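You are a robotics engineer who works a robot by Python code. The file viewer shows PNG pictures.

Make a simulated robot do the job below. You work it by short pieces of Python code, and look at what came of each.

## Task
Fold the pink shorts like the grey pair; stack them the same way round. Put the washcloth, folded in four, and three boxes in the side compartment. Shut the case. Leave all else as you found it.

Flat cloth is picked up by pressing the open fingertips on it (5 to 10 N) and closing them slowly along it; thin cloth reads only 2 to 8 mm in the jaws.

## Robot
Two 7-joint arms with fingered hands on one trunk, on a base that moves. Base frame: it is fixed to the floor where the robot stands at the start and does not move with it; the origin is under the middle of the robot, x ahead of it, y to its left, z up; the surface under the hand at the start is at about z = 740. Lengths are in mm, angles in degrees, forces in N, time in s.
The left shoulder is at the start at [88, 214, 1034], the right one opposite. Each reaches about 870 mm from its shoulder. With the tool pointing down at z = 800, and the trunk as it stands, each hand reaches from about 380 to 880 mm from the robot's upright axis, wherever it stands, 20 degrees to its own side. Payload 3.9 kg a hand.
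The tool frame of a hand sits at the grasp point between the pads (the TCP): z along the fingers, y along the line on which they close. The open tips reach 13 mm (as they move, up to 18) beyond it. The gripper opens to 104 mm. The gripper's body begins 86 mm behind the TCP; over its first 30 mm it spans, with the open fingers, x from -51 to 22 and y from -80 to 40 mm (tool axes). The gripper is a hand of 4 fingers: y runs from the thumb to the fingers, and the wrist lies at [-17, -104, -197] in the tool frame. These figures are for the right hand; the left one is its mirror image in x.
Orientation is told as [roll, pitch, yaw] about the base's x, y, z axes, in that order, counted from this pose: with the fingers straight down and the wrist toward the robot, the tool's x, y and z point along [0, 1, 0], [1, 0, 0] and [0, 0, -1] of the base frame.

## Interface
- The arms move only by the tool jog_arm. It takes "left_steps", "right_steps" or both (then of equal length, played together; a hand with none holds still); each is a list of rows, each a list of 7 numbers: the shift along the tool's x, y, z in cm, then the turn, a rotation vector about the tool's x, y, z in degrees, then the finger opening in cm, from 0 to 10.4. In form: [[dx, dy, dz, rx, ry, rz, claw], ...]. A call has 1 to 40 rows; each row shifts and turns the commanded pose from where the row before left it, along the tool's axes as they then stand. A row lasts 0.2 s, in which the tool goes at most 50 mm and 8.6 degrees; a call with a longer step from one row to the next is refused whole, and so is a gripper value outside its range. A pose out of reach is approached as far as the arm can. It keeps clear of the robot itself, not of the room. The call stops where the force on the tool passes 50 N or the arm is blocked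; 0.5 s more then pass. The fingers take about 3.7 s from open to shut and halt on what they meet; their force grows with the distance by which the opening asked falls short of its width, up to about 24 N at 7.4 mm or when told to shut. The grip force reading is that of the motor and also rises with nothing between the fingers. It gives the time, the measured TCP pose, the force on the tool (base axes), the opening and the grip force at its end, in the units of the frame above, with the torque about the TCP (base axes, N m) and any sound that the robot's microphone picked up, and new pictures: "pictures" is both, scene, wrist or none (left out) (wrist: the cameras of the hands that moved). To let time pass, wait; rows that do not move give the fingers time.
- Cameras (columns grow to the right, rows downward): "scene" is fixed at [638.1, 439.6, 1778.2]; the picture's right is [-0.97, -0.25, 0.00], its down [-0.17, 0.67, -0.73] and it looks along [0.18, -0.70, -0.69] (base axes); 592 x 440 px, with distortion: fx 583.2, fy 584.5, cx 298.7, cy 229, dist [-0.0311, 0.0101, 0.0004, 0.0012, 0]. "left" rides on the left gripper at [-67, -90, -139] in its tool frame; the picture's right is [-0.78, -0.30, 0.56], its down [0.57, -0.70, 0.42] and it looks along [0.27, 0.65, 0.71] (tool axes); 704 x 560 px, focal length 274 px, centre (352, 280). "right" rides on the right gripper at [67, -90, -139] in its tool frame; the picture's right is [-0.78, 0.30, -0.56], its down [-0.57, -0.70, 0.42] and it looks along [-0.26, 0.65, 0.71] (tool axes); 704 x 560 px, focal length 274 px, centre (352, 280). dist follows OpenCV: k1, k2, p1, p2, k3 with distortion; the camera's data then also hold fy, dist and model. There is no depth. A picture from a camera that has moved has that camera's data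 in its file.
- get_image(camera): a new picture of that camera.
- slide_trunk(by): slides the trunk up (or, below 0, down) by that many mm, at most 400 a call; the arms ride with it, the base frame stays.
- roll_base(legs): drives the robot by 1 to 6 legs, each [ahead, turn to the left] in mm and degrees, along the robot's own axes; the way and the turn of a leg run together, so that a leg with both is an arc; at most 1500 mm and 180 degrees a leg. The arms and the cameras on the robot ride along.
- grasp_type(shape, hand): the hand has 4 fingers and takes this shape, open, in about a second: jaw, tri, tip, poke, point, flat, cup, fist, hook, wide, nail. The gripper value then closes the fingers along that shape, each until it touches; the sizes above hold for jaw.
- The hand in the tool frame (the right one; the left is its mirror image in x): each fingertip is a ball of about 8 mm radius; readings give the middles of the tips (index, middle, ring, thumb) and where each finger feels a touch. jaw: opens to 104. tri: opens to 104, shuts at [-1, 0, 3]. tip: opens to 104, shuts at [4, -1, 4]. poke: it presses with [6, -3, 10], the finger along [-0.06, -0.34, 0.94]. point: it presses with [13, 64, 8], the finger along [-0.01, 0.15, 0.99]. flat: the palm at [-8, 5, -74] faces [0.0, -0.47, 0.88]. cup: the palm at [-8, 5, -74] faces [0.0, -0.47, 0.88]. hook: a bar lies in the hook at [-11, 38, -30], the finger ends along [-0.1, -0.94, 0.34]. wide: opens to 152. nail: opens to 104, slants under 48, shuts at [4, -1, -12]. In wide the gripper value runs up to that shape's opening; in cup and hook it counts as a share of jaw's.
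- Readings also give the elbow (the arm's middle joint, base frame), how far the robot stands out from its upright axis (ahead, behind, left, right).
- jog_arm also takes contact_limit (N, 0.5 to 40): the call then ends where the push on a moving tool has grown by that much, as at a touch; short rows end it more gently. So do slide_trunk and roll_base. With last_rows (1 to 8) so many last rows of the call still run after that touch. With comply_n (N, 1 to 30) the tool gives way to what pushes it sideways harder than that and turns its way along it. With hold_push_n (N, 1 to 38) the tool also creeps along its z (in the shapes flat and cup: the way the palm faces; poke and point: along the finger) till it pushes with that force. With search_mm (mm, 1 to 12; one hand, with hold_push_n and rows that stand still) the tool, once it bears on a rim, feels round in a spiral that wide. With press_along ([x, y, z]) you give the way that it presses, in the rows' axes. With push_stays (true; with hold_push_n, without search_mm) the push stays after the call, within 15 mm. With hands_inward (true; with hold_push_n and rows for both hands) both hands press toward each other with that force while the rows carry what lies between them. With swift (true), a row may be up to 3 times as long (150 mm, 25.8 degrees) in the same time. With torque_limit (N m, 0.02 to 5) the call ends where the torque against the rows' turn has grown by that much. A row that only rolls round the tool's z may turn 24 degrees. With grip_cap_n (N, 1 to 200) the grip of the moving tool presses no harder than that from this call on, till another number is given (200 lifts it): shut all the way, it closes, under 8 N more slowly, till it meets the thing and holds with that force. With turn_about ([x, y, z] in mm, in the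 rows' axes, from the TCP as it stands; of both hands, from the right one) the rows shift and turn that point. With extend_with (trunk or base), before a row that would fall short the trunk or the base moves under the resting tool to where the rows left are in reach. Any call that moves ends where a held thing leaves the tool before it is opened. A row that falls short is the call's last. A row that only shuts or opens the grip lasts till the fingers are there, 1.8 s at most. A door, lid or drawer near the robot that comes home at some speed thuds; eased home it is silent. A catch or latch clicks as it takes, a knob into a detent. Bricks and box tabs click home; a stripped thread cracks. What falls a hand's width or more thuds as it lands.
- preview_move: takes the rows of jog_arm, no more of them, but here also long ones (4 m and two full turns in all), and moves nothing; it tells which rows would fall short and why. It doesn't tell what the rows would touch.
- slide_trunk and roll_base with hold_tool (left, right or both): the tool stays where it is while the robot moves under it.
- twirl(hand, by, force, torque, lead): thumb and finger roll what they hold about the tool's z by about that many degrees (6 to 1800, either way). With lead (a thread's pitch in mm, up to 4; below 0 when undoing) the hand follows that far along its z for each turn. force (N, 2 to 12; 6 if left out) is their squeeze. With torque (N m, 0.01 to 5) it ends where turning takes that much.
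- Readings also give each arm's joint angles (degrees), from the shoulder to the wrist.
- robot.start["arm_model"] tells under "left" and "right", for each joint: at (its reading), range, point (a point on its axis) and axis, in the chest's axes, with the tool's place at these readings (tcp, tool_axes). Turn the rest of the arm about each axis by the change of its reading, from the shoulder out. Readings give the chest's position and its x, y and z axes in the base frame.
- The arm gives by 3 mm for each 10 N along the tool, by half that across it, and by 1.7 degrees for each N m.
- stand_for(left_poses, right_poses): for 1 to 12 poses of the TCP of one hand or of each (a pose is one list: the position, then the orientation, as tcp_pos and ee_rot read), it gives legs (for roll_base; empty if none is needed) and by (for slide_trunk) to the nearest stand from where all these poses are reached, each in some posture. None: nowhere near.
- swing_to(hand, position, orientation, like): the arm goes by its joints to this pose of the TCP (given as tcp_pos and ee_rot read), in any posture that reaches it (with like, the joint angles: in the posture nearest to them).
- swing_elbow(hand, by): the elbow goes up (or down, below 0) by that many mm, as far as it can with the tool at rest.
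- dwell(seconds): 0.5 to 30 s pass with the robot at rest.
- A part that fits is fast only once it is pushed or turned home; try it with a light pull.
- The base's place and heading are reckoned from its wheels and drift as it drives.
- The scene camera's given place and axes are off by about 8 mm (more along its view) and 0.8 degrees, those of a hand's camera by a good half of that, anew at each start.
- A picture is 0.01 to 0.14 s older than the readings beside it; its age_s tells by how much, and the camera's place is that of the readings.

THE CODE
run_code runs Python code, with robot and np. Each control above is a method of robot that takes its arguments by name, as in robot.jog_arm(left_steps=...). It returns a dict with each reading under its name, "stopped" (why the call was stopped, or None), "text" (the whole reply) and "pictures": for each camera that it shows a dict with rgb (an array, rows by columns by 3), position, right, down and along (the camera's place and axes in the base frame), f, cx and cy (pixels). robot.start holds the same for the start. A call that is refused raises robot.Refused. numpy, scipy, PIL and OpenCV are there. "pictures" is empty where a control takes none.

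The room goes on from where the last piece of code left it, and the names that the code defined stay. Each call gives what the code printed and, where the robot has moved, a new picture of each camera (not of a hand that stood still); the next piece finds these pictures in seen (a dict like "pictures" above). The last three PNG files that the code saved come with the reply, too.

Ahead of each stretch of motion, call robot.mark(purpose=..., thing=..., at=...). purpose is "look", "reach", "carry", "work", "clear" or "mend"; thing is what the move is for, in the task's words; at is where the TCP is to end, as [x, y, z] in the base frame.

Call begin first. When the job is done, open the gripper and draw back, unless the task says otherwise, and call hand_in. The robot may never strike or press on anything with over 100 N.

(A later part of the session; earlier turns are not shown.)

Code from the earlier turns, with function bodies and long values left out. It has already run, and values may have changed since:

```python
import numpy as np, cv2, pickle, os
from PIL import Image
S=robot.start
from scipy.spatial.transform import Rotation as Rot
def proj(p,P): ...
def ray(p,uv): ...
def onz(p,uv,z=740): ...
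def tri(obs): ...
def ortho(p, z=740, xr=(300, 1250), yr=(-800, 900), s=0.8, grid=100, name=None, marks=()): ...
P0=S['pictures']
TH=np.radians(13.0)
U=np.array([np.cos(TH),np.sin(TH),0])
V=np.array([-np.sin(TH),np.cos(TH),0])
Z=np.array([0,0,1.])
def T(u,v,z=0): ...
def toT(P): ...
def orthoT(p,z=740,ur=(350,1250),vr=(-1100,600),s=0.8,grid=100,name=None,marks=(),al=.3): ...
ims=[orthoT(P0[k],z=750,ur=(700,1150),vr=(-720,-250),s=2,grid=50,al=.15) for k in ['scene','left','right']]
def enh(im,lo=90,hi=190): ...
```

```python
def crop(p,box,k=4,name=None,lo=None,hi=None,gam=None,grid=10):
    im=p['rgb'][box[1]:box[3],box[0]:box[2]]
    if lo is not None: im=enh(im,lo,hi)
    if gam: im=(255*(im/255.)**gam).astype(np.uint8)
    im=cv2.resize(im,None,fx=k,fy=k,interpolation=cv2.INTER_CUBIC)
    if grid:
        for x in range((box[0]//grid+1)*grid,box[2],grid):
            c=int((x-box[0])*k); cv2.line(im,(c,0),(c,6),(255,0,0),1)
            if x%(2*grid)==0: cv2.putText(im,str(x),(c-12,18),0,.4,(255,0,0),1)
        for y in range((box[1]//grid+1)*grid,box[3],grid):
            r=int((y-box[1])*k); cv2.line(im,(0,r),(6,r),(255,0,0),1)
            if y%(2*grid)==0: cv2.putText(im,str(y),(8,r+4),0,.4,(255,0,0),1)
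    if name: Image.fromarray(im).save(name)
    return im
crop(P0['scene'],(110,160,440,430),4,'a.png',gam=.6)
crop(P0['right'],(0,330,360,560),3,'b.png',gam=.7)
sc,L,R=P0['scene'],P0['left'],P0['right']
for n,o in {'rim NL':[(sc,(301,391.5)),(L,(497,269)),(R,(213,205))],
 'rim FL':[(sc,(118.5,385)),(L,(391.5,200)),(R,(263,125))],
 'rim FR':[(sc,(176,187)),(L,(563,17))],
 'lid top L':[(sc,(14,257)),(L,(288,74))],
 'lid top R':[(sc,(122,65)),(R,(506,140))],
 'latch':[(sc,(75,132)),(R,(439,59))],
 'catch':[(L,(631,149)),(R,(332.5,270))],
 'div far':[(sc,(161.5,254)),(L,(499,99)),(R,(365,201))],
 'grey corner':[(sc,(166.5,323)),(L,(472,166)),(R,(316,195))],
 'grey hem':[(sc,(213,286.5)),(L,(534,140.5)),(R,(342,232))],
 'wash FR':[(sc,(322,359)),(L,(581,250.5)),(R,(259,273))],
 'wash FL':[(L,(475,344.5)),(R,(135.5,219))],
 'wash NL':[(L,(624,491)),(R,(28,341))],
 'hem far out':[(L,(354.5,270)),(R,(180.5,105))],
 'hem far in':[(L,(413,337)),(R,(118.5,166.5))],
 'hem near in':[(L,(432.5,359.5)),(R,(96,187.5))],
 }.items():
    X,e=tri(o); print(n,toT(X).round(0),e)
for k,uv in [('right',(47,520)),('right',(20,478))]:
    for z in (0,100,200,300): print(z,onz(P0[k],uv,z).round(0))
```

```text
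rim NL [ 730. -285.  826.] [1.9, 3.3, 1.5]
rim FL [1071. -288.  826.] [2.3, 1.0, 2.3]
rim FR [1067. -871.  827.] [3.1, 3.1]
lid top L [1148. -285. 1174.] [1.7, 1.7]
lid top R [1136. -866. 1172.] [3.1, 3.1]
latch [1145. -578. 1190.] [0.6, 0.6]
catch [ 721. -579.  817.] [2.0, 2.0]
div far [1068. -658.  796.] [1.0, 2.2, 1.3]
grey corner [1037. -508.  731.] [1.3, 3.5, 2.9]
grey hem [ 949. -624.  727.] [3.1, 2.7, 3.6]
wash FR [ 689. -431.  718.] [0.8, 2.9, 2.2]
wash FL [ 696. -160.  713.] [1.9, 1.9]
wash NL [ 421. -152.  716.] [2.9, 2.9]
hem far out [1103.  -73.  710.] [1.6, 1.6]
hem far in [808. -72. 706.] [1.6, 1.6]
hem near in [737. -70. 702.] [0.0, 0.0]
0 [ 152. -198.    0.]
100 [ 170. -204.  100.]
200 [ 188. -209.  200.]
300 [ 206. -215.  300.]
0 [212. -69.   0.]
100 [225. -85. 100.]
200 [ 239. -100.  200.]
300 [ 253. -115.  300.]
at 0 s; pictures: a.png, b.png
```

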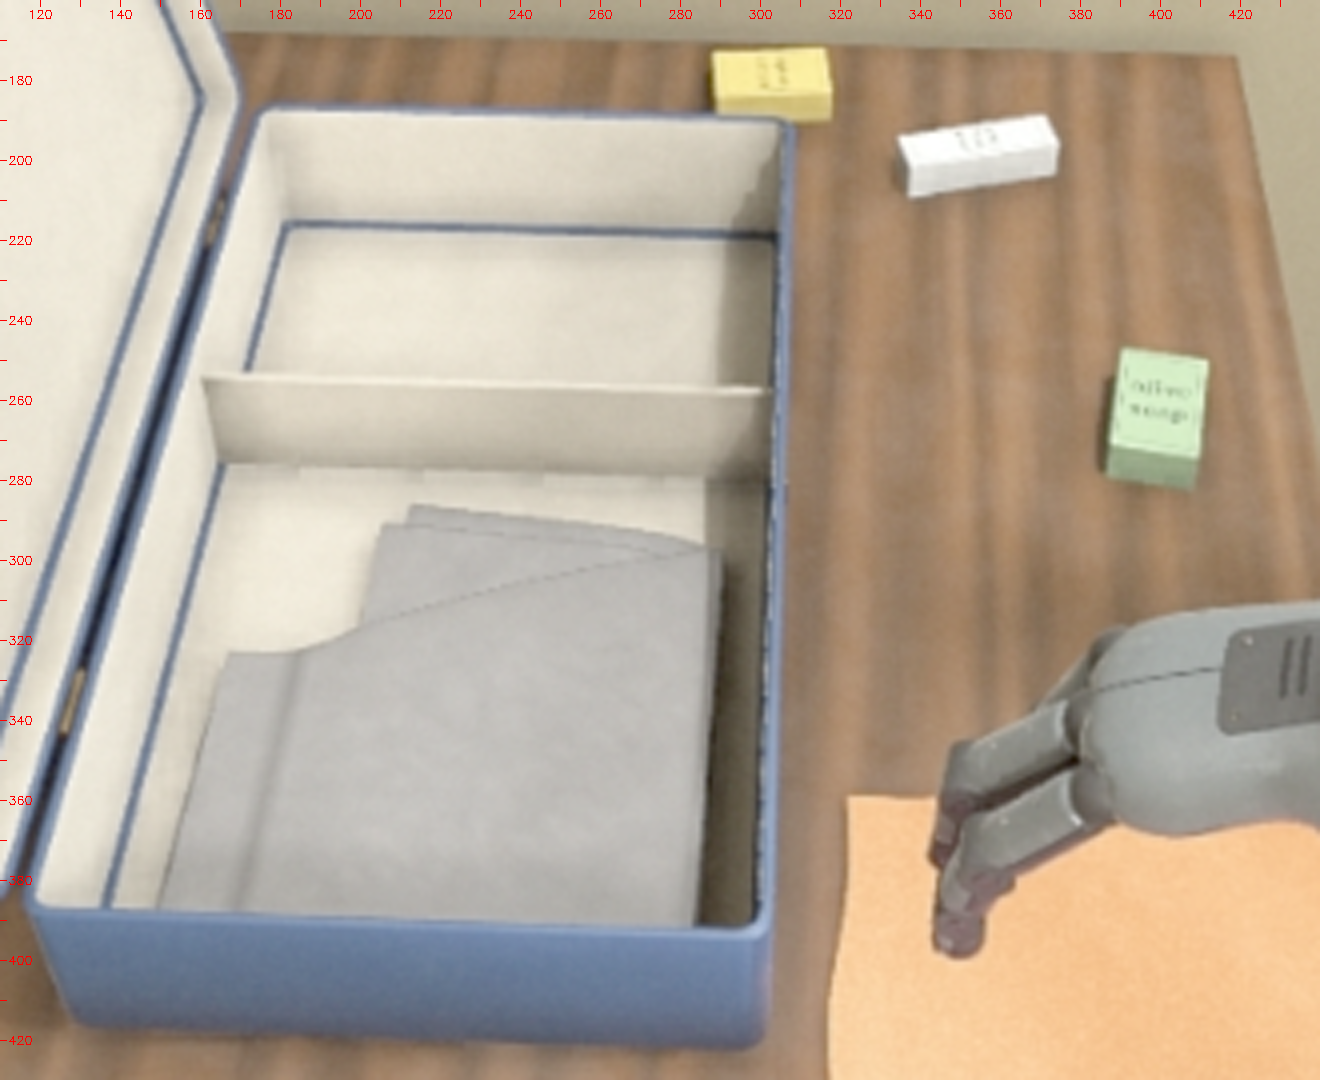

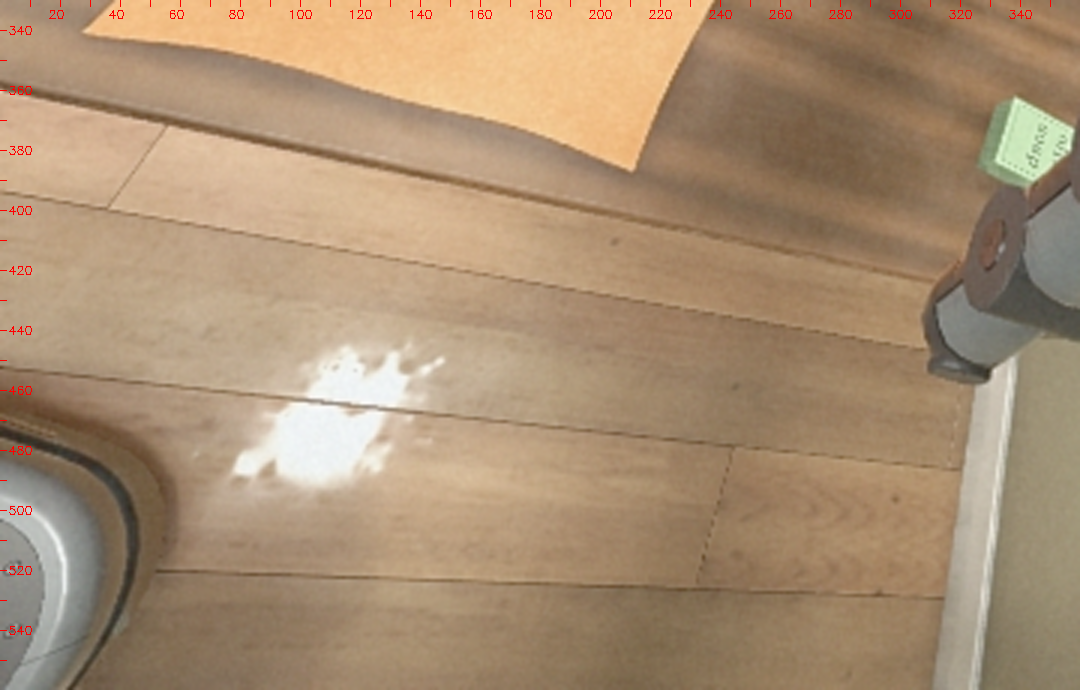

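```python
from scipy.optimize import least_squares
AM=S['arm_model']
R0=np.array([[0,1,0],[1,0,0],[0,0,-1.]]).T  # columns: tool axes
def rpy2R(r): return Rot.from_euler('xyz',r,degrees=True).as_matrix()@R0
def R2rpy(Rm): return Rot.from_matrix(Rm@R0.T).as_euler('xyz',degrees=True)
def rodr(a,t):
    K=np.array([[0,-a[2],a[1]],[a[2],0,-a[0]],[-a[1],a[0],0]]); return np.eye(3)+np.sin(t)*K+(1-np.cos(t))*K@K
def fk(h,q,pts=False):
    m=AM[h]; Rm=np.eye(3); t=np.zeros(3); PP=[];AA=[]
    for i in range(7):
        a=np.array(m['axis'][i]);a=a/np.linalg.norm(a);p=np.array(m['point'][i])
        PP.append(Rm@p+t);AA.append(Rm@a)
        r=rodr(a,np.radians(q[i]-m['at'][i]))
        t=Rm@(p-r@p)+t; Rm=Rm@r
    out=(Rm@np.array(m['tcp'])+t, Rm@np.array(m['tool_axes']).T)
    return out+(np.array(PP),np.array(AA)) if pts else out
def ik(h,p,Rm,q0=None,w=0.02,mar=3):
    m=AM[h]; lo=np.array(m['range'])[:,0]+mar;hi=np.array(m['range'])[:,1]-mar
    q0=np.clip(np.array(m['at'] if q0 is None else q0),lo+1e-3,hi-1e-3)
    def f(q):
        pp,RR=fk(h,q); return np.r_[pp-p,Rot.from_matrix(RR@Rm.T).as_rotvec()*300,w*(q-q0)]
    r=least_squares(f,q0,bounds=(lo,hi),max_nfev=60)
    return r.x,np.linalg.norm(r.fun[:6])
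for h in ('left','right'):
    for i in range(1): 
        p,Rm,PP,AA=fk(h,AM[h]['at'],True); print(h,PP.round(0),p)
def Rt(yaw=0,pitch=0,roll=0):
    # pitch>0: fingers lean ahead (away from robot); yaw about vertical, from the table's ahead
    return Rot.from_euler('z',yaw,degrees=True).as_matrix()@Rot.from_euler('y',-pitch,degrees=True).as_matrix()@Rot.from_euler('x',roll,degrees=True).as_matrix()@R0
for dz in (-280,-180,-80):
  for pit in (0,20,40):
    s=''
    for x in range(200,1050,50):
        q,e=ik('right',np.array([x,-220,dz]),Rt(0,pit),q0=[40,30,-20,80,60,-50,0])
        s+=' %4d'%x if e<2 else '    .'
    print(dz,pit,s)
```

```text
left [[ 70. 154.   0.]
 [ 88. 214.  28.]
 [158. 242.  73.]
 [323. 279. 187.]
 [401. 239. 259.]
 [501.  54. 375.]
 [534.  55. 331.]] [604.2  38.1 178. ]
right [[  70. -153.    0.]
 [  90. -216.   24.]
 [ 102. -297.   52.]
 [ 149. -476.  139.]
 [ 219. -438.  219.]
 [ 379. -357.  378.]
 [ 412. -357.  334.]] [ 481.6 -340.   181.1]
-280 0     .    .    .    .    .  450  500  550  600  650  700  750  800    .    .    .    .
-280 20     .    .    .    .    .    .  500  550  600  650  700  750  800  850    .    .    .
-280 40     .    .    .  350  400  450  500  550  600  650  700  750  800  850    .    .    .
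-180 0     .    .    .    .    .    .  500  550  600  650  700  750  800    .    .    .    .
-180 20     .    .    .    .    .    .  500  550  600  650  700  750  800  850    .    .    .
-180 40     .    .    .    .    .    .    .  550  600  650  700  750  800  850  900    .    .
-80 0     .    .    .    .    .    .  500  550  600  650  700  750  800    .    .    .    .
-80 20     .    .    .    .    .    .  500  550  600  650  700  750  800  850    .    .    .
-80 40     .    .    .    .    .    .    .  550  600  650  700  750  800  850  900    .    .
at 0 s; pictures: none, as the robot has not moved
```

```python
def ikf(h,p,Rm,q0,it=60,mar=3):
    m=AM[h]; lo=np.array(m['range'])[:,0]+mar;hi=np.array(m['range'])[:,1]-mar
    q=np.clip(np.array(q0,float),lo,hi)
    for k in range(it):
        pp,RR,PP,AA=fk(h,q,True)
        e=np.r_[p-pp,Rot.from_matrix(Rm@RR.T).as_rotvec()*300]
        n=np.linalg.norm(e)
        if n<0.3: break
        J=np.vstack([np.cross(AA,pp-PP).T,AA.T*300])
        free=np.ones(7,bool)
        for _ in range(3):
            Jf=J*free
            dq=Jf.T@np.linalg.solve(Jf@Jf.T+100*np.eye(6),e*min(1,80/n))
            bad=((q<=lo+1e-6)&(dq<0))|((q>=hi-1e-6)&(dq>0))
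            if not bad.any(): break
            free&=~bad
        q=np.clip(q+np.clip(np.degrees(dq),-15,15),lo,hi)
    return q,n
rng=np.random.default_rng(0)
def ikm(h,p,Rm,n=6):
    seeds=[AM[h]['at'],[30,40,-30,100,AM[h]['at'][4],AM[h]['at'][5]/2,AM[h]['at'][6]],[0,70,-10,120,AM[h]['at'][4]/2,AM[h]['at'][5]/2,AM[h]['at'][6]],[60,100,-10,120,AM[h]['at'][4],AM[h]['at'][5],AM[h]['at'][6]]]
    best=(None,1e9)
    for s in seeds:
        q,e=ikf(h,p,Rm,s)
        if e<best[1]: best=(q,e)
        if e<1: break
    return best
for dz in (-380,-280,-180):
  for yaw,pit in ((0,0),(0,-20),(0,25),(30,0),(60,0),(90,0)):
    s=''
    for x in range(200,1000,50):
        q,e=ikm('right',np.array([x,-200,dz]),Rt(yaw,pit))
        s+=' %4d'%x if e<2 else '    .'
    print(dz,yaw,pit,s)
```

```text
-380 0 0     .    .    .  350  400  450  500  550  600  650  700  750  800    .    .    .
-380 0 -20     .    .  300  350  400  450  500  550  600  650  700    .    .    .    .    .
-380 0 25   200  250  300  350  400  450  500  550  600  650  700  750  800    .    .    .
-380 30 0     .    .    .  350  400  450  500  550  600  650  700  750    .    .    .    .
-380 60 0   200  250  300  350  400  450  500  550  600  650  700    .    .    .    .    .
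-380 90 0     .  250  300  350  400  450  500  550  600  650    .    .    .    .    .    .
-280 0 0     .    .    .    .    .  450  500  550  600  650  700  750  800    .    .    .
-280 0 -20     .    .    .    .  400  450  500  550  600  650  700  750    .    .    .    .
-280 0 25     .    .    .    .    .  450  500  550  600  650  700  750  800  850    .    .
-280 30 0     .    .    .    .    .  450  500  550  600  650  700  750  800    .    .    .
-280 60 0     .    .    .    .  400  450  500  550  600  650  700  750    .    .    .    .
-280 90 0     .    .    .  350  400  450  500  550  600  650  700    .    .    .    .    .
-180 0 0     .    .    .    .    .  450  500  550  600  650  700  750  800    .    .    .
-180 0 -20     .    .    .    .    .  450  500  550  600  650  700  750    .    .    .    .
-180 0 25     .    .    .    .    .    .  500  550  600  650  700  750  800  850  900    .
-180 30 0     .    .    .    .    .    .  500  550  600  650  700  750  800    .    .    .
-180 60 0     .    .    .    .  400  450  500  550  600  650  700  750    .    .    .    .
-180 90 0     .    .    .  350  400  450  500  550  600  650  700    .    .    .    .    .
at 0 s; pictures: none, as the robot has not moved
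```

```python
import time
from scipy.spatial.transform import Slerp
from scipy.interpolate import CubicSpline, PchipInterpolator
ST=dict(S)
def upd(r):
    global ST
    ST={**ST,**{k:v for k,v in r.items() if k!='pictures'}}; return r
RZT=Rot.from_euler('z',TH).as_matrix()
def RT(yaw=0,pitch=0,roll=0): return RZT@Rt(yaw,pitch,roll)
def cur(h): return np.array(ST[h+'_tcp_pos'],float), rpy2R(ST[h+'_ee_rot'])
def poses2rows(p0,Ra,poses):
    rows=[];p,Rm=p0,Ra
    for pp,RR,g in poses:
        d=Rm.T@(pp-p)/10; rv=Rot.from_matrix(Rm.T@RR).as_rotvec(degrees=True)
        rows.append([float(x) for x in (*d,*rv,g/10)]); p,Rm=pp,RR
    return rows
def line(h,p1,R1,g,n):
    p0,Ra=cur(h); sl=Slerp([0,1],Rot.from_matrix([Ra,R1]))
    return poses2rows(p0,Ra,[(p0+(p1-p0)*t,sl(t).as_matrix(),g) for t in np.arange(1,n+1)/n])
p0,Ra=cur('right')
ps=[(np.array([450,-150,760.]),Rt(60,0),104),(np.array([400,-50,720.]),Rt(90,-20),104)]+[(np.array([x,-50,720.]),Rt(90,-20),104) for x in range(380,60,-20)]
r=robot.preview_move(right_steps=poses2rows(p0,Ra,ps)); print(r['text'])
```

```text
right hand would fall short: row 7, 8, 9, 10, 11, 12, 13, 14, 15, 16, 17, 18 (row 7: joint 4, 6 at its end (1 is at the shoulder); short by 8.0 mm and 0.0 degrees; the last pose is in reach with the trunk moved by 150.0 mm; with extend_with the robot looks for a place from which the rows are in reach)
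right fingertips at the last pose, as now bent (base frame): [[68.0, 4.0, 697.0], [91.0, 4.0, 696.0], [115.0, 5.0, 700.0], [80.0, -107.0, 740.0]]
at 0 s; pictures: scene
```

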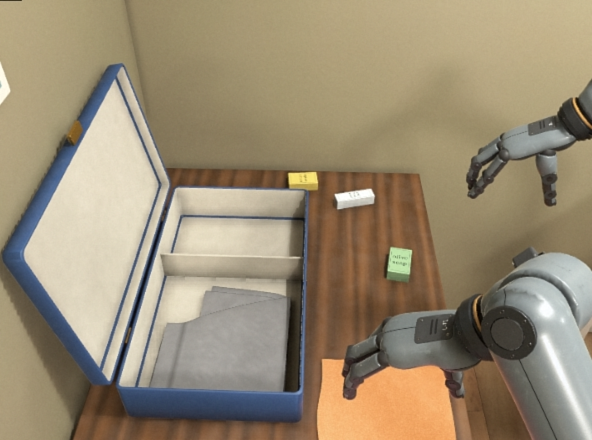

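```python
robot.mark(purpose='reach',thing='pink shorts',at=T(800,163,1183).tolist())
r=upd(robot.roll_base(legs=[[212,25]])); print(r['text'])
P1={k:robot.get_image(camera=k)['pictures'][k] for k in ('left','right')}
for k in P1: orthoT(P1[k],z=718,name=f'o_{k}.png',ur=(350,1250),vr=(-500,600),s=1.1,grid=50,al=.15)
```

```text
t: 2.3
left_tcp_pos: [737.9, 343.3, 1182.7]
left_ee_rot: [0.2, 0.4, 25.5]
left_force: [-0.1, 0.0, 0.0]
left_ft_torque: [0.0, -0.03, 0.0]
left_gripper_width: 103.7
left_grip_force: 0.1
left_shape: jaw
left_fingertips: [[-12.2, 59.1, 2.7], [10.4, 60.7, 4.4], [35.1, 60.7, 0.3], [-0.3, -59.3, 0.8]]
left_joint angles: [116.2, 44.2, -59.5, 55.8, -100.6, 98.5, -144.2]
left_elbow: [381.0, 439.9, 1192.1]
right_tcp_pos: [790.5, -51.0, 1186.5]
right_ee_rot: [0.0, 0.5, 25.5]
right_force: [0.1, 0.0, 0.1]
right_ft_torque: [0.0, 0.02, 0.01]
right_gripper_width: 103.7
right_grip_force: 0.1
right_shape: jaw
right_fingertips: [[11.9, 59.4, 3.0], [-10.9, 60.8, 3.6], [-35.7, 60.6, -0.5], [0.7, -59.6, 0.6]]
right_joint angles: [103.2, 98.8, -52.2, 104.9, 102.9, -98.4, 35.1]
right_elbow: [549.8, -316.0, 1144.1]
trunk travel left (down, up): [-458.0, 482.0]
robot x, y, heading: [206.7, 50.4, 25.6]
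stands out: [680.0, 240.0, 350.0, 550.0]
chest position: [209.3, 48.5, 1005.2]
chest axes: [[0.9022, 0.4314, 0.0005], [-0.4314, 0.9022, 0.0004], [-0.0002, -0.0005, 1.0]]
at 2 s; pictures: scene, right, left, o_left.png, o_right.png
```

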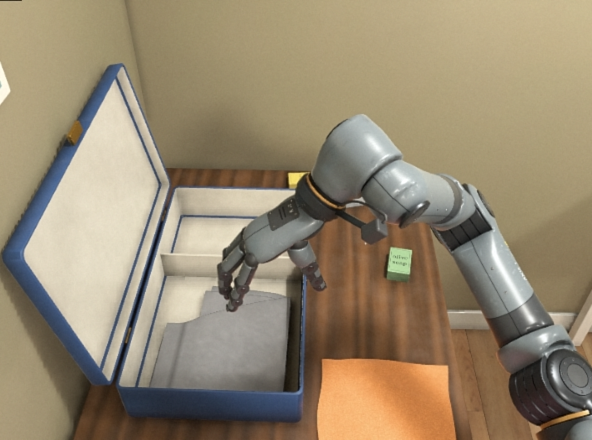

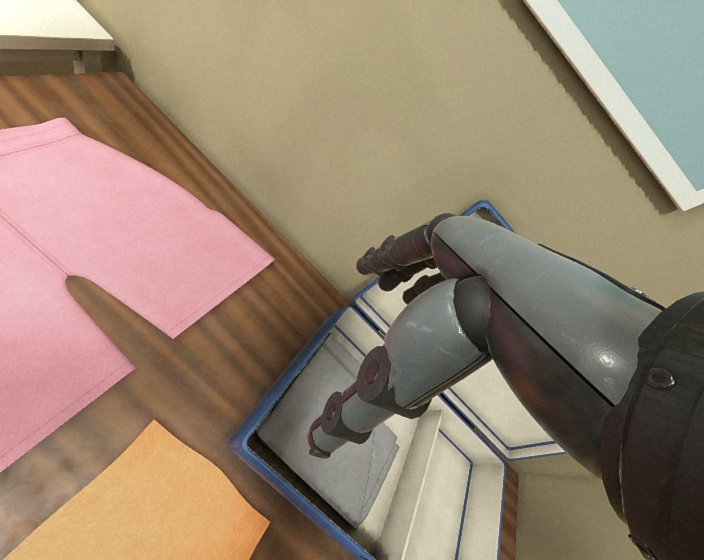

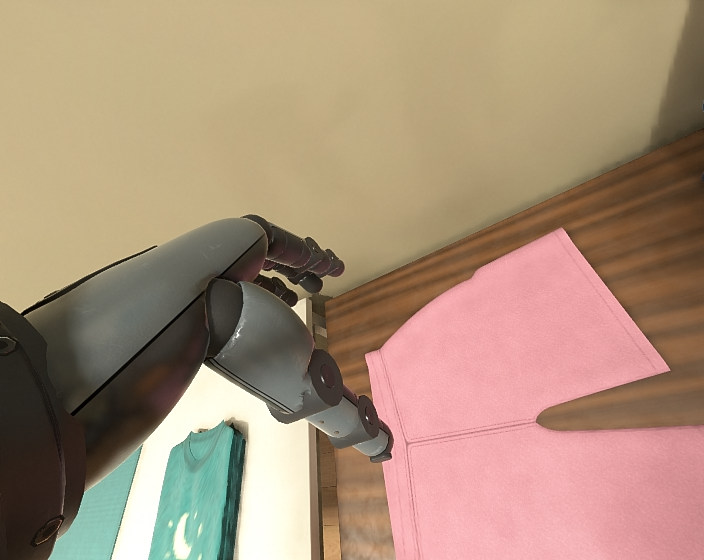

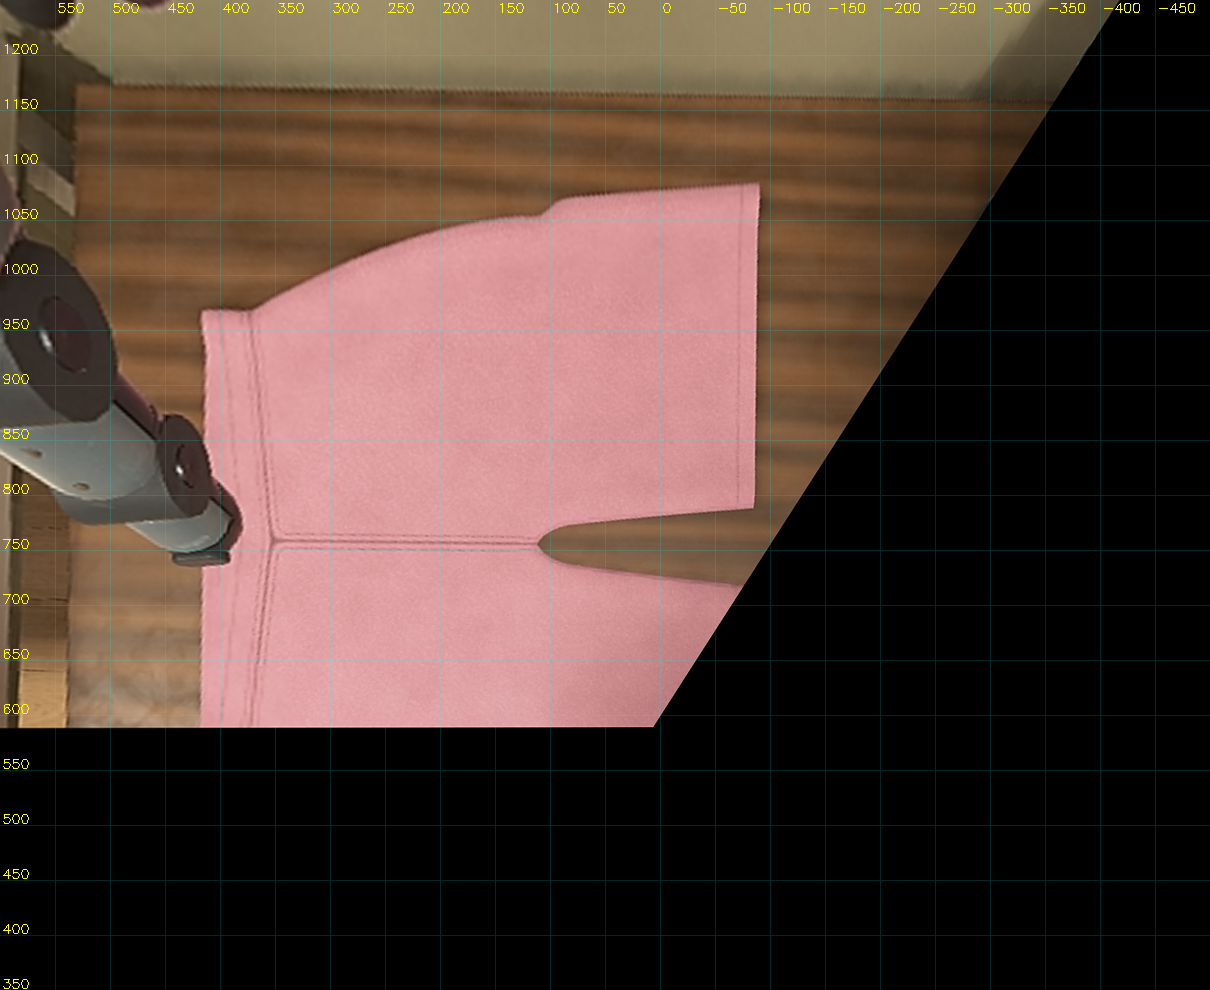

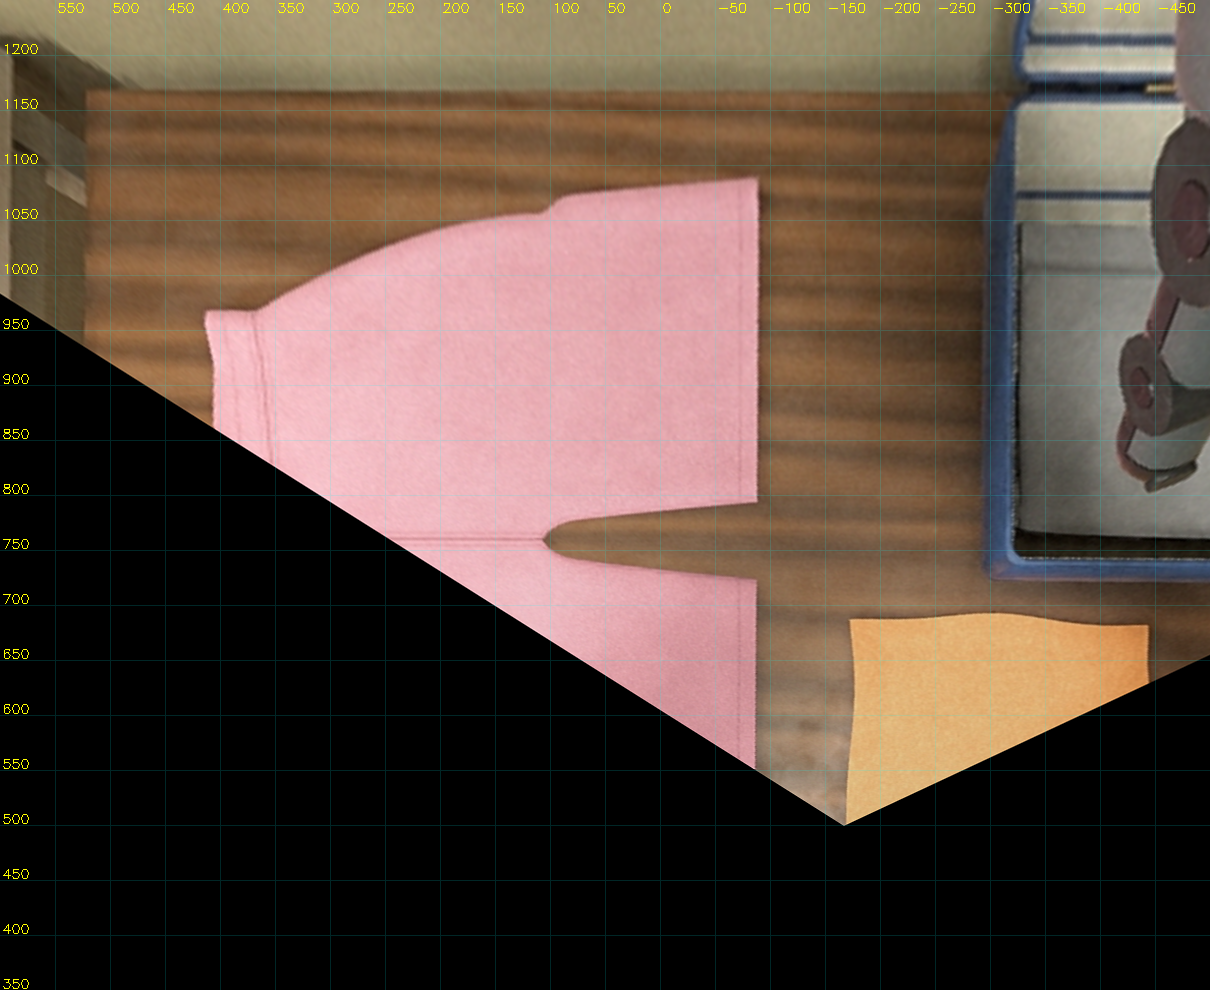

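```python
from scipy.spatial.transform import RotationSpline
def plan(way,step=40,rstep=7.0,ease=(1,1),smooth=True,start=None,nmin=2):
    """way: hand -> list of (pos,R,g); same length for both hands"""
    hs=list(way); K=len(way[hs[0]]); W={}
    for h in hs:
        p0,Ra=(cur(h) if start is None else start[h][:2]); g0=ST[h+'_gripper_width'] if start is None else start[h][2]
        g0=GC.get(h,g0) if start is None else g0
        W[h]=[(p0,Ra,g0)]+list(way[h])
    seg=[max(max(np.linalg.norm(W[h][i+1][0]-W[h][i][0])/step,np.degrees(Rot.from_matrix(W[h][i][1].T@W[h][i+1][1]).magnitude())/rstep,abs(W[h][i+1][2]-W[h][i][2])/8,.05) for h in hs) for i in range(K)]
    t=np.r_[0,np.cumsum(seg)]
    F={}
    for h in hs:
        Pp=np.array([w[0] for w in W[h]]); G=np.array([w[2] for w in W[h]],float)
        fp=PchipInterpolator(t,Pp) if (smooth and K>1) else (lambda s,Pp=Pp:np.stack([np.interp(s,t,Pp[:,j]) for j in range(3)],-1))
        F[h]=(fp,Slerp(t,Rot.from_matrix([w[1] for w in W[h]])),G)
    n=max(nmin,int(np.ceil(t[-1]+1.0*sum(ease))))
    while True:
        w=np.ones(n)
        if ease[0]: w[:2]*=[.35,.75]
        if ease[1]: w[-2:]*=[.7,.3]
        s=np.clip(np.cumsum(w)/w.sum()*t[-1],0,t[-1]); out={};poses={}
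        for h in hs:
            fp,fr,G=F[h]; poses[h]=list(zip(fp(s),fr(s).as_matrix(),np.clip(np.interp(s,t,G),0,104)))
            out[h+'_steps']=poses2rows(W[h][0][0],W[h][0][1],poses[h])
        A=np.vstack([np.array(v) for v in out.values()])
        if np.linalg.norm(A[:,:3],axis=1).max()<=min(4.95,step*.125) and np.linalg.norm(A[:,3:6],axis=1).max()<=8.5: break
        n+=1
    plan.poses=poses
    return out
GC={'left':104,'right':104}
def chest(): return np.array(ST['chest position'],float),np.array(ST['chest axes'],float).T
def show(r=None,keys=('force','gripper_width','grip_force')):
    if r is not None:
        print('t',r.get('t'),'stopped:',r.get('stopped'))
        known=set(S.keys())
        for k,v in r.items():
            if k not in known: print('  ',k,':',v)
    for h in ('left','right'):
        p,Rm=cur(h); rp=R2rpy(RZT.T@Rm)
        print(h,'T',toT(p).round(1),'rpyT',rp.round(1),*[f'{k}={ST[h+"_"+k]}' for k in keys],'q',np.round(ST[h+'_joint angles']).astype(int).tolist(),'elb',toT(ST[h+'_elbow']).round(0))
    c,Rc=chest(); print('chest',toT(c).round(1),'headT',round(np.degrees(np.arctan2(Rc[1,0],Rc[0,0])-TH),1))
def jog(rows,**kw):
    r=upd(robot.jog_arm(**rows,**kw))
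    for h in ('left','right'):
        if h+'_steps' in rows: GC[h]=rows[h+'_steps'][-1][6]*10
    show(r); return r
def prev(rows): 
    r=robot.preview_move(**rows); print(len(list(rows.values())[0]),'rows;',r['text']); return r
def reachT(h,pT,Rm,cT,head,q0=None):
    Rc=Rot.from_euler('z',head+13,degrees=True).as_matrix(); c=T(*cT)
    p=Rc.T@(T(*pT)-c); Rr=Rc.T@Rm
    return ikm(h,p,Rr) if q0 is None else ikf(h,p,Rr,q0)
show()
gR=(1041,-38);gL=(928,372)
rows=plan({'right':[(T(985,-70,900),RT(6),60),(T(*gR,750),RT(5),50)],'left':[(T(900,335,900),RT(9),60),(T(*gL,750),RT(8),50)]})
prev(rows)
print(reachT('right',(*gR,728),RT(5),(214.8,0,1005),12.6),reachT('left',(*gL,728),RT(8),(214.8,0,1005),12.6))
```

```text
left T [ 796.2  168.5 1182.7] rpyT [ 0.2  0.4 12.5] force=[-0.1, 0.0, 0.0] gripper_width=103.7 grip_force=0.1 q [116, 44, -60, 56, -101, 98, -144] elb [ 470.  343. 1192.]
right T [ 758.8 -227.5 1186.5] rpyT [ 0.   0.5 12.5] force=[0.1, 0.0, 0.1] gripper_width=103.7 grip_force=0.1 q [103, 99, -52, 105, 103, -98, 35] elb [ 465. -432. 1144.]
chest [2.1480e+02 2.0000e-01 1.0052e+03] headT 12.6
17 rows; every row is in reach
left fingertips at the last pose, as now bent (base frame): [[880.0, 582.0, 747.0], [873.0, 603.0, 746.0], [865.0, 626.0, 750.0], [765.0, 550.0, 749.0]]
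right fingertips at the last pose, as now bent (base frame): [[1076.0, 227.0, 747.0], [1084.0, 205.0, 746.0], [1091.0, 183.0, 750.0], [966.0, 179.0, 749.0]]
(array([ 75.01970793,  40.20151106, -81.64777889,  56.65013802,
        62.25874846, -48.67611117,  52.81835006]), np.float64(0.24561841667098083)) (array([  72.07866263,   42.78612892,  -69.02969046,   42.09037217,
       -100.19394481,   45.96968352, -169.        ]), np.float64(0.28139139799519375))
at 2 s; pictures: scene
```

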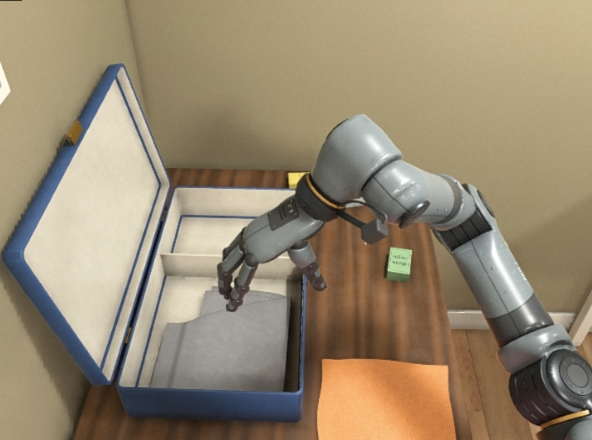

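```python
robot.mark(purpose='reach',thing='pink shorts',at=T(*gR,731).tolist())
r=jog(rows,pictures='wrist'); P2=r['pictures']
print(r['left_fingertips'],r['right_fingertips'])
def tips(h):
    p,Rm=cur(h); return np.array([toT(p+Rm@np.array(t)) for t in ST[h+'_fingertips']])
print(tips('left').round(0),tips('right').round(0))
a=orthoT(P2['left'],z=718,ur=(750,1150),vr=(150,550),s=1.7,grid=50,al=.15,marks=tips('left'))
b=orthoT(P2['right'],z=718,ur=(750,1150),vr=(-200,200),s=1.7,grid=50,al=.15,marks=tips('right'))
Image.fromarray(np.hstack([a,b])).save('a.png')
```

```text
t 6.2 stopped: None
   left joints allow a turn about the tool's z of : [0.0, -60.0]
   right joints allow a turn about the tool's z of : [40.0, -40.0]
left T [928.7 371.9 752.3] rpyT [-0.2  0.   8. ] force=[-0.5, -0.9, 4.7] gripper_width=50.7 grip_force=0.0 q [72, 44, -65, 43, -103, 49, -169] elb [484. 408. 983.]
right T [1041.3  -38.1  750. ] rpyT [0.2 0.1 4.9] force=[0.3, 0.3, 0.2] gripper_width=50.5 grip_force=0.1 q [76, 41, -79, 58, 63, -51, 52] elb [ 636. -237.  988.]
chest [2.1460e+02 1.0000e-01 1.0057e+03] headT 12.6
[[-10.0, 32.6, 3.6], [11.9, 33.0, 4.2], [32.2, 33.3, -0.4], [-0.3, -35.3, 3.1]] [[10.7, 33.8, 3.8], [-10.9, 32.7, 3.9], [-32.4, 33.3, -0.1], [-0.6, -34.3, 3.3]]
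[[962. 367. 749.]
 [960. 388. 748.]
 [957. 408. 753.]
 [894. 367. 749.]] [[1074.  -25.  746.]
 [1075.  -46.  746.]
 [1077.  -68.  750.]
 [1007.  -42.  747.]]
at 6 s; pictures: scene, right, left, a.png
```

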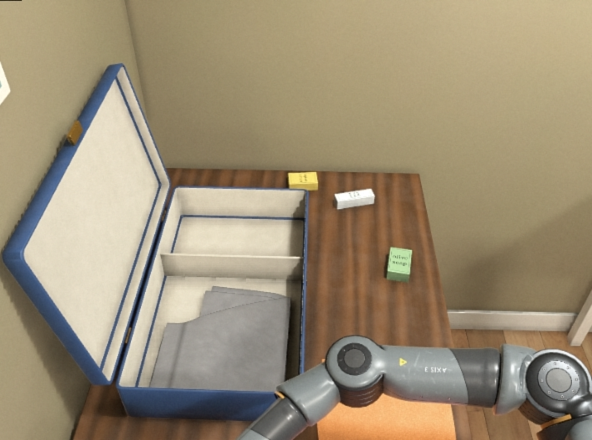

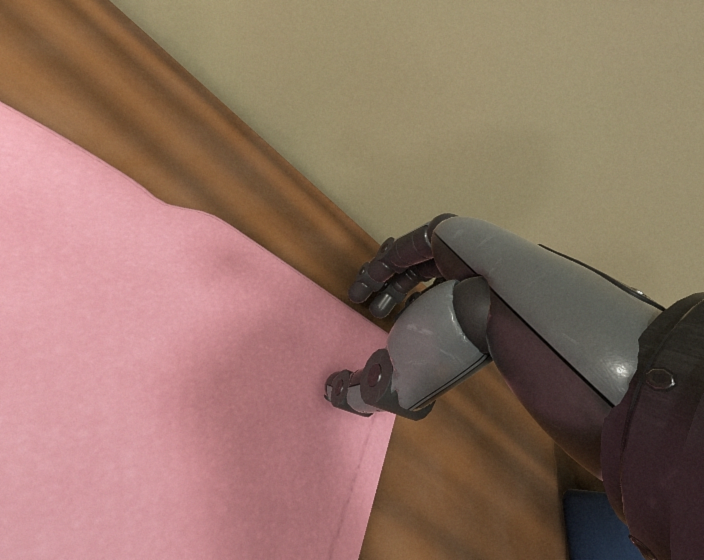

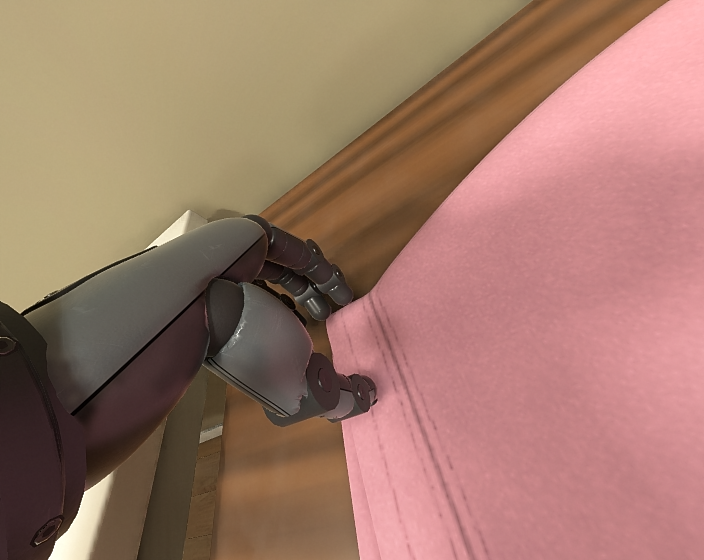

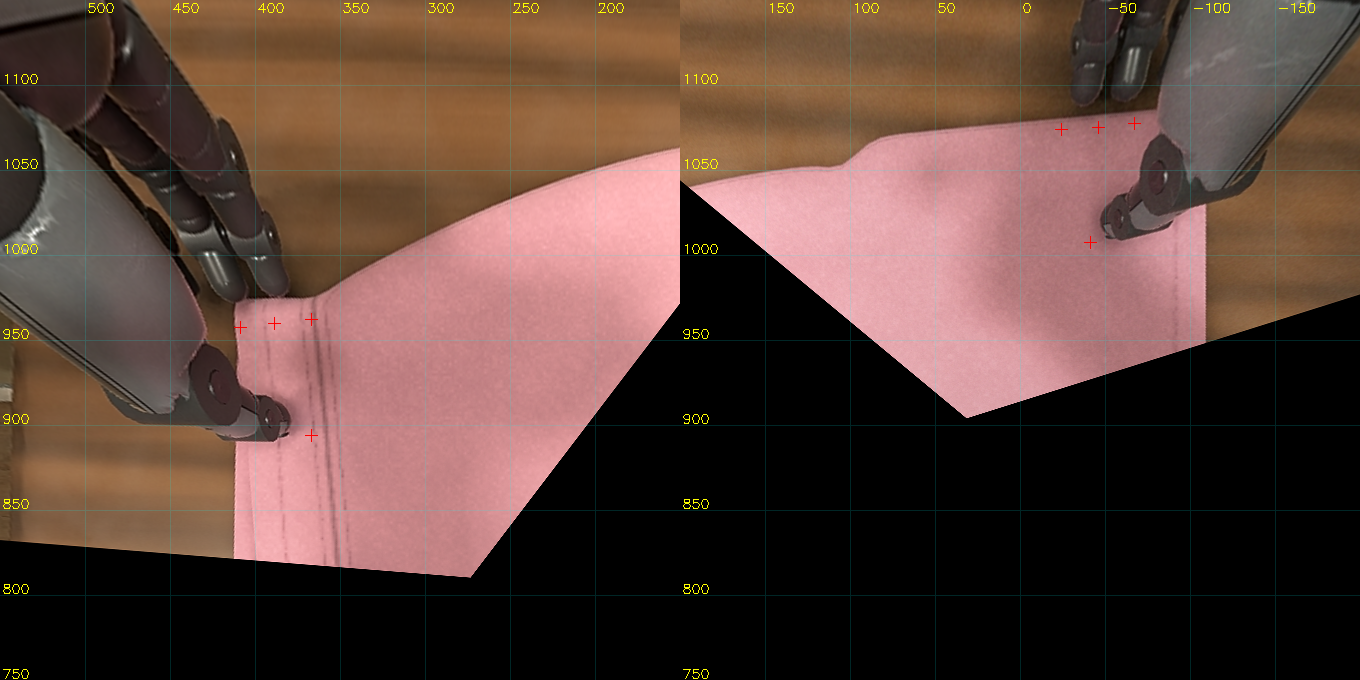

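```python
a=orthoT(P2['left'],z=739,ur=(750,1150),vr=(150,550),s=1.7,grid=50,al=.15,marks=tips('left'))
b=orthoT(P2['right'],z=737,ur=(750,1150),vr=(-200,200),s=1.7,grid=50,al=.15,marks=tips('right'))
Image.fromarray(np.hstack([a,b])).save('a.png')
a=orthoT(P1['left'],z=738,ur=(400,1150),vr=(-150,480),s=1.1,grid=50,al=.15)
b=orthoT(P1['right'],z=738,ur=(400,1150),vr=(-150,480),s=1.1,grid=50,al=.15)
Image.fromarray(np.hstack([a,b])).save('b.png')
crop(P2['left'],(260,240,480,560),3,'c.png',lo=60,hi=230)
print(r['text'])
```

```text
t: 6.2
left_tcp_pos: [821.2, 571.3, 752.3]
left_ee_rot: [-0.2, 0.0, 21.0]
left_force: [-0.5, -0.9, 4.7]
left_ft_torque: [-0.06, 0.16, 0.03]
left_gripper_width: 50.7
left_grip_force: 0.0
left_shape: jaw
left_fingertips: [[-10.0, 32.6, 3.6], [11.9, 33.0, 4.2], [32.2, 33.3, -0.4], [-0.3, -35.3, 3.1]]
left_joint angles: [72.4, 43.7, -65.0, 43.4, -102.6, 49.3, -169.1]
left_elbow: [379.9, 506.9, 983.0]
right_tcp_pos: [1023.2, 197.1, 750.0]
right_ee_rot: [0.2, 0.1, 17.9]
right_force: [0.3, 0.3, 0.2]
right_ft_torque: [-0.05, 0.05, 0.0]
right_gripper_width: 50.5
right_grip_force: 0.1
right_shape: jaw
right_fingertips: [[10.7, 33.8, 3.8], [-10.9, 32.7, 3.9], [-32.4, 33.3, -0.1], [-0.6, -34.3, 3.3]]
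right_joint angles: [75.9, 41.2, -79.4, 57.9, 62.6, -51.2, 51.6]
right_elbow: [673.1, -87.8, 988.0]
left joints allow a turn about the tool's z of: [0.0, -60.0]
right joints allow a turn about the tool's z of: [40.0, -40.0]
trunk travel left (down, up): [-458.0, 482.0]
robot x, y, heading: [206.6, 50.4, 25.6]
stands out: [870.0, 240.0, 400.0, 390.0]
chest position: [209.1, 48.4, 1005.7]
chest axes: [[0.9021, 0.4314, 0.0006], [-0.4314, 0.9021, 0.0004], [-0.0004, -0.0006, 1.0]]
at 6 s; pictures: a.png, b.png, c.png
```

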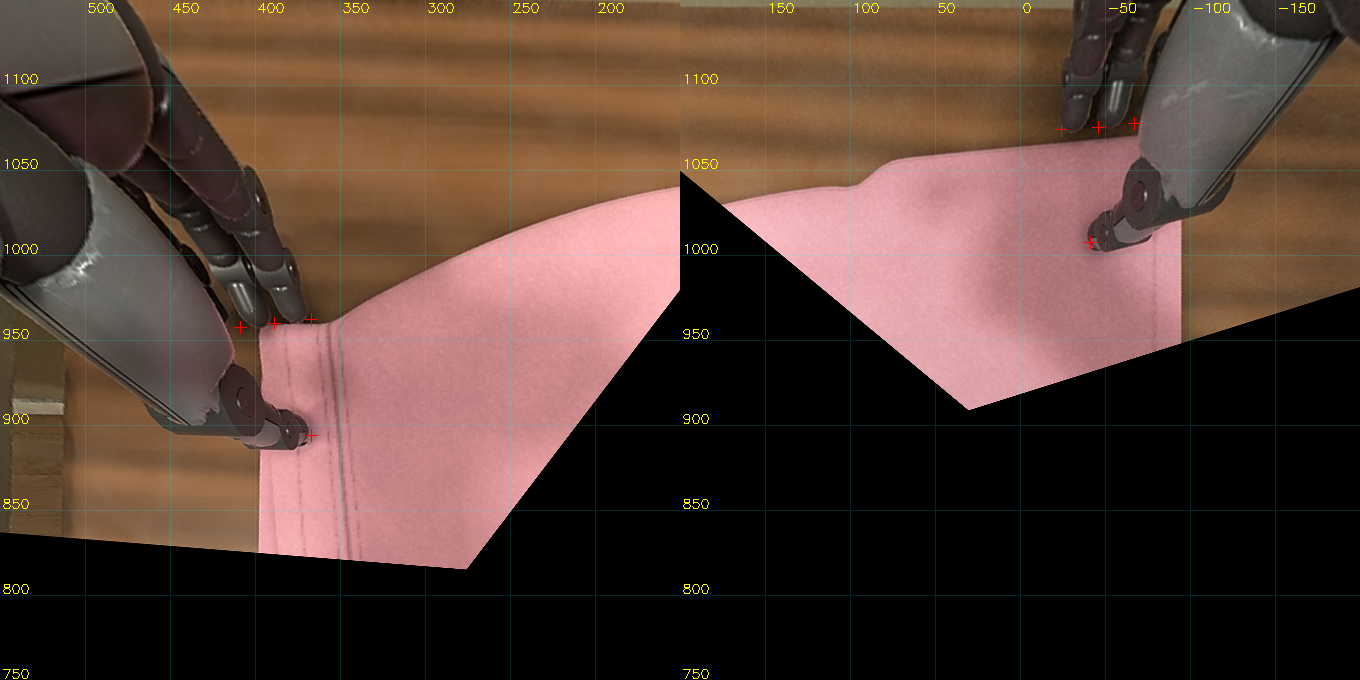

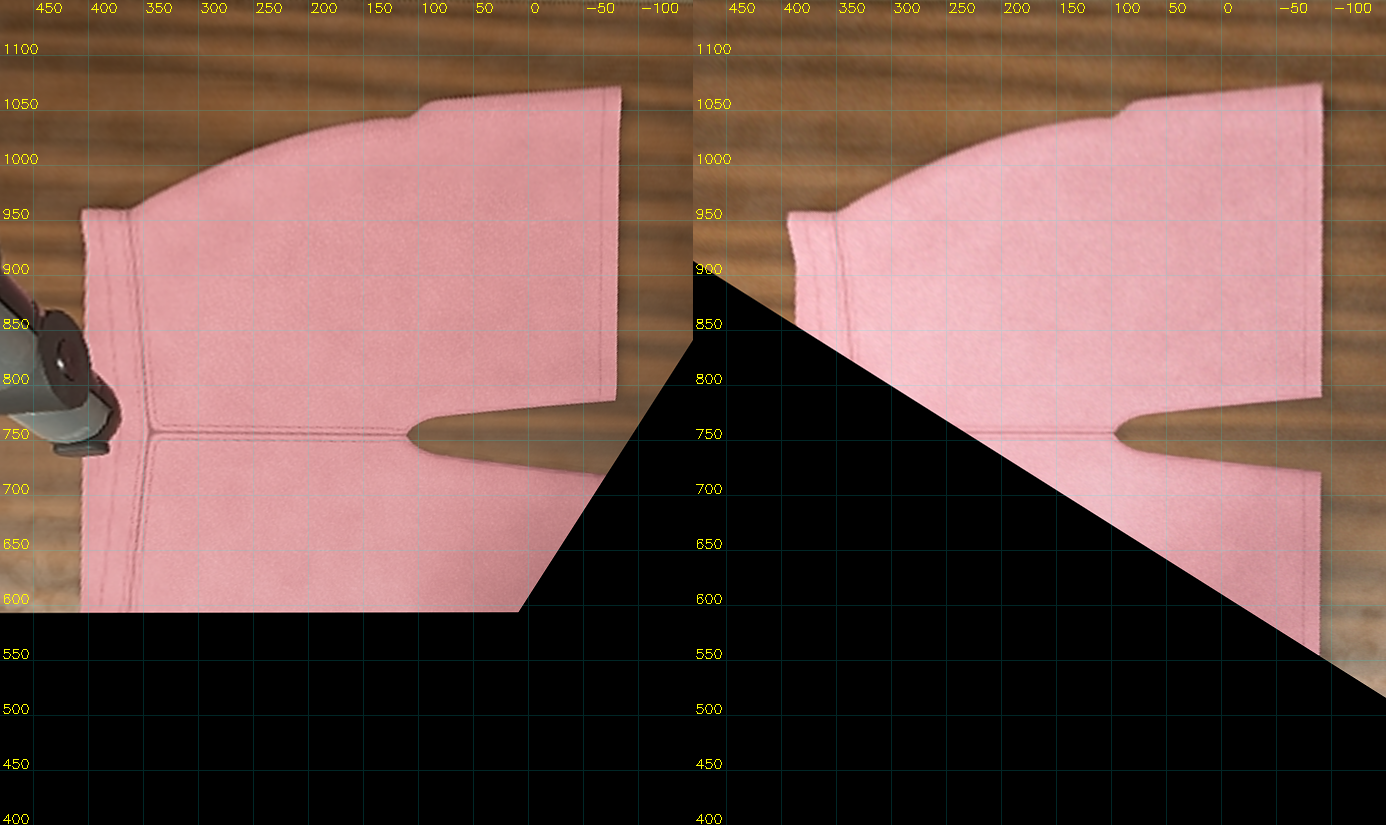

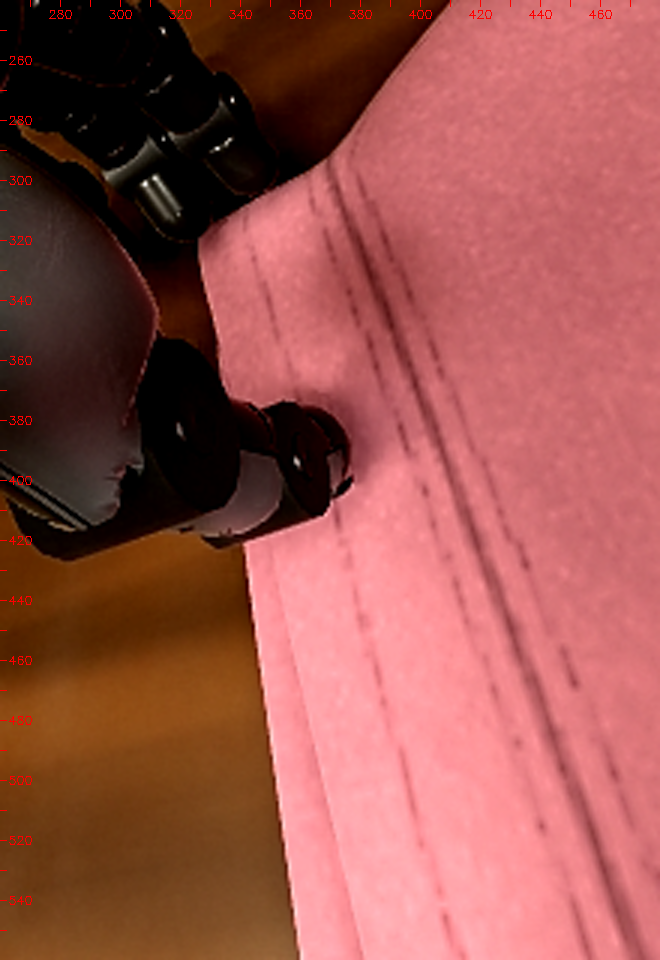

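```python
robot.mark(purpose='work',thing='pink shorts',at=T(1006,-41,749).tolist())
def pinch_rows(g0,n=12,shift=-0.5,pre=3,post=4,first=(0,0,0)):
    rows=[[first[0]/10,first[1]/10,first[2]/10,0,0,0,g0/10]]+[[0,0,0,0,0,0,g0/10]]*pre
    for i in range(1,n+1): rows.append([0,shift*g0/n/10,0,0,0,0,max(0,g0*(1-i/n))/10])
    return rows+[[0,0,0,0,0,0,0]]*post
r=jog({'left_steps':pinch_rows(50),'right_steps':pinch_rows(50,first=(0,-10,0))},hold_push_n=7,pictures='wrist'); P3=r['pictures']
print(r['left_fingertips'],r['right_fingertips'])
Image.fromarray(np.hstack([crop(P3['left'],(250,220,490,480),3,gam=.7),crop(P3['right'],(220,220,460,480),3,gam=.7)])).save('a.png')
```

```text
t 10.7 stopped: None
   left_mean force : [2.24, 0.14, 7.72]
   right_mean force : [2.38, 1.25, 7.71]
   left joints allow a turn about the tool's z of : [0.0, -80.0]
   right joints allow a turn about the tool's z of : [60.0, -60.0]
left T [905. 368. 751.] rpyT [-0.3 -0.7  7.9] force=[1.9, -0.1, 7.8] gripper_width=8.8 grip_force=24.4 q [70, 50, -66, 55, -105, 49, -162] elb [463. 433. 986.]
right T [1007.3  -40.3  746.2] rpyT [ 0.  -0.7  4.9] force=[2.0, 1.3, 7.4] gripper_width=9.5 grip_force=23.6 q [73, 49, -79, 73, 56, -53, 61] elb [ 627. -277.  988.]
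chest [ 213.6   -0.  1005.7] headT 12.6
[[-8.5, 13.3, 4.0], [10.3, 13.2, 3.9], [30.7, 7.9, 0.4], [-1.2, -3.3, -0.1]] [[8.4, 13.4, 2.3], [-10.9, 12.2, 3.6], [-30.6, 9.8, 0.8], [2.2, -1.8, -1.0]]
at 11 s; pictures: scene, right, left, a.png
```

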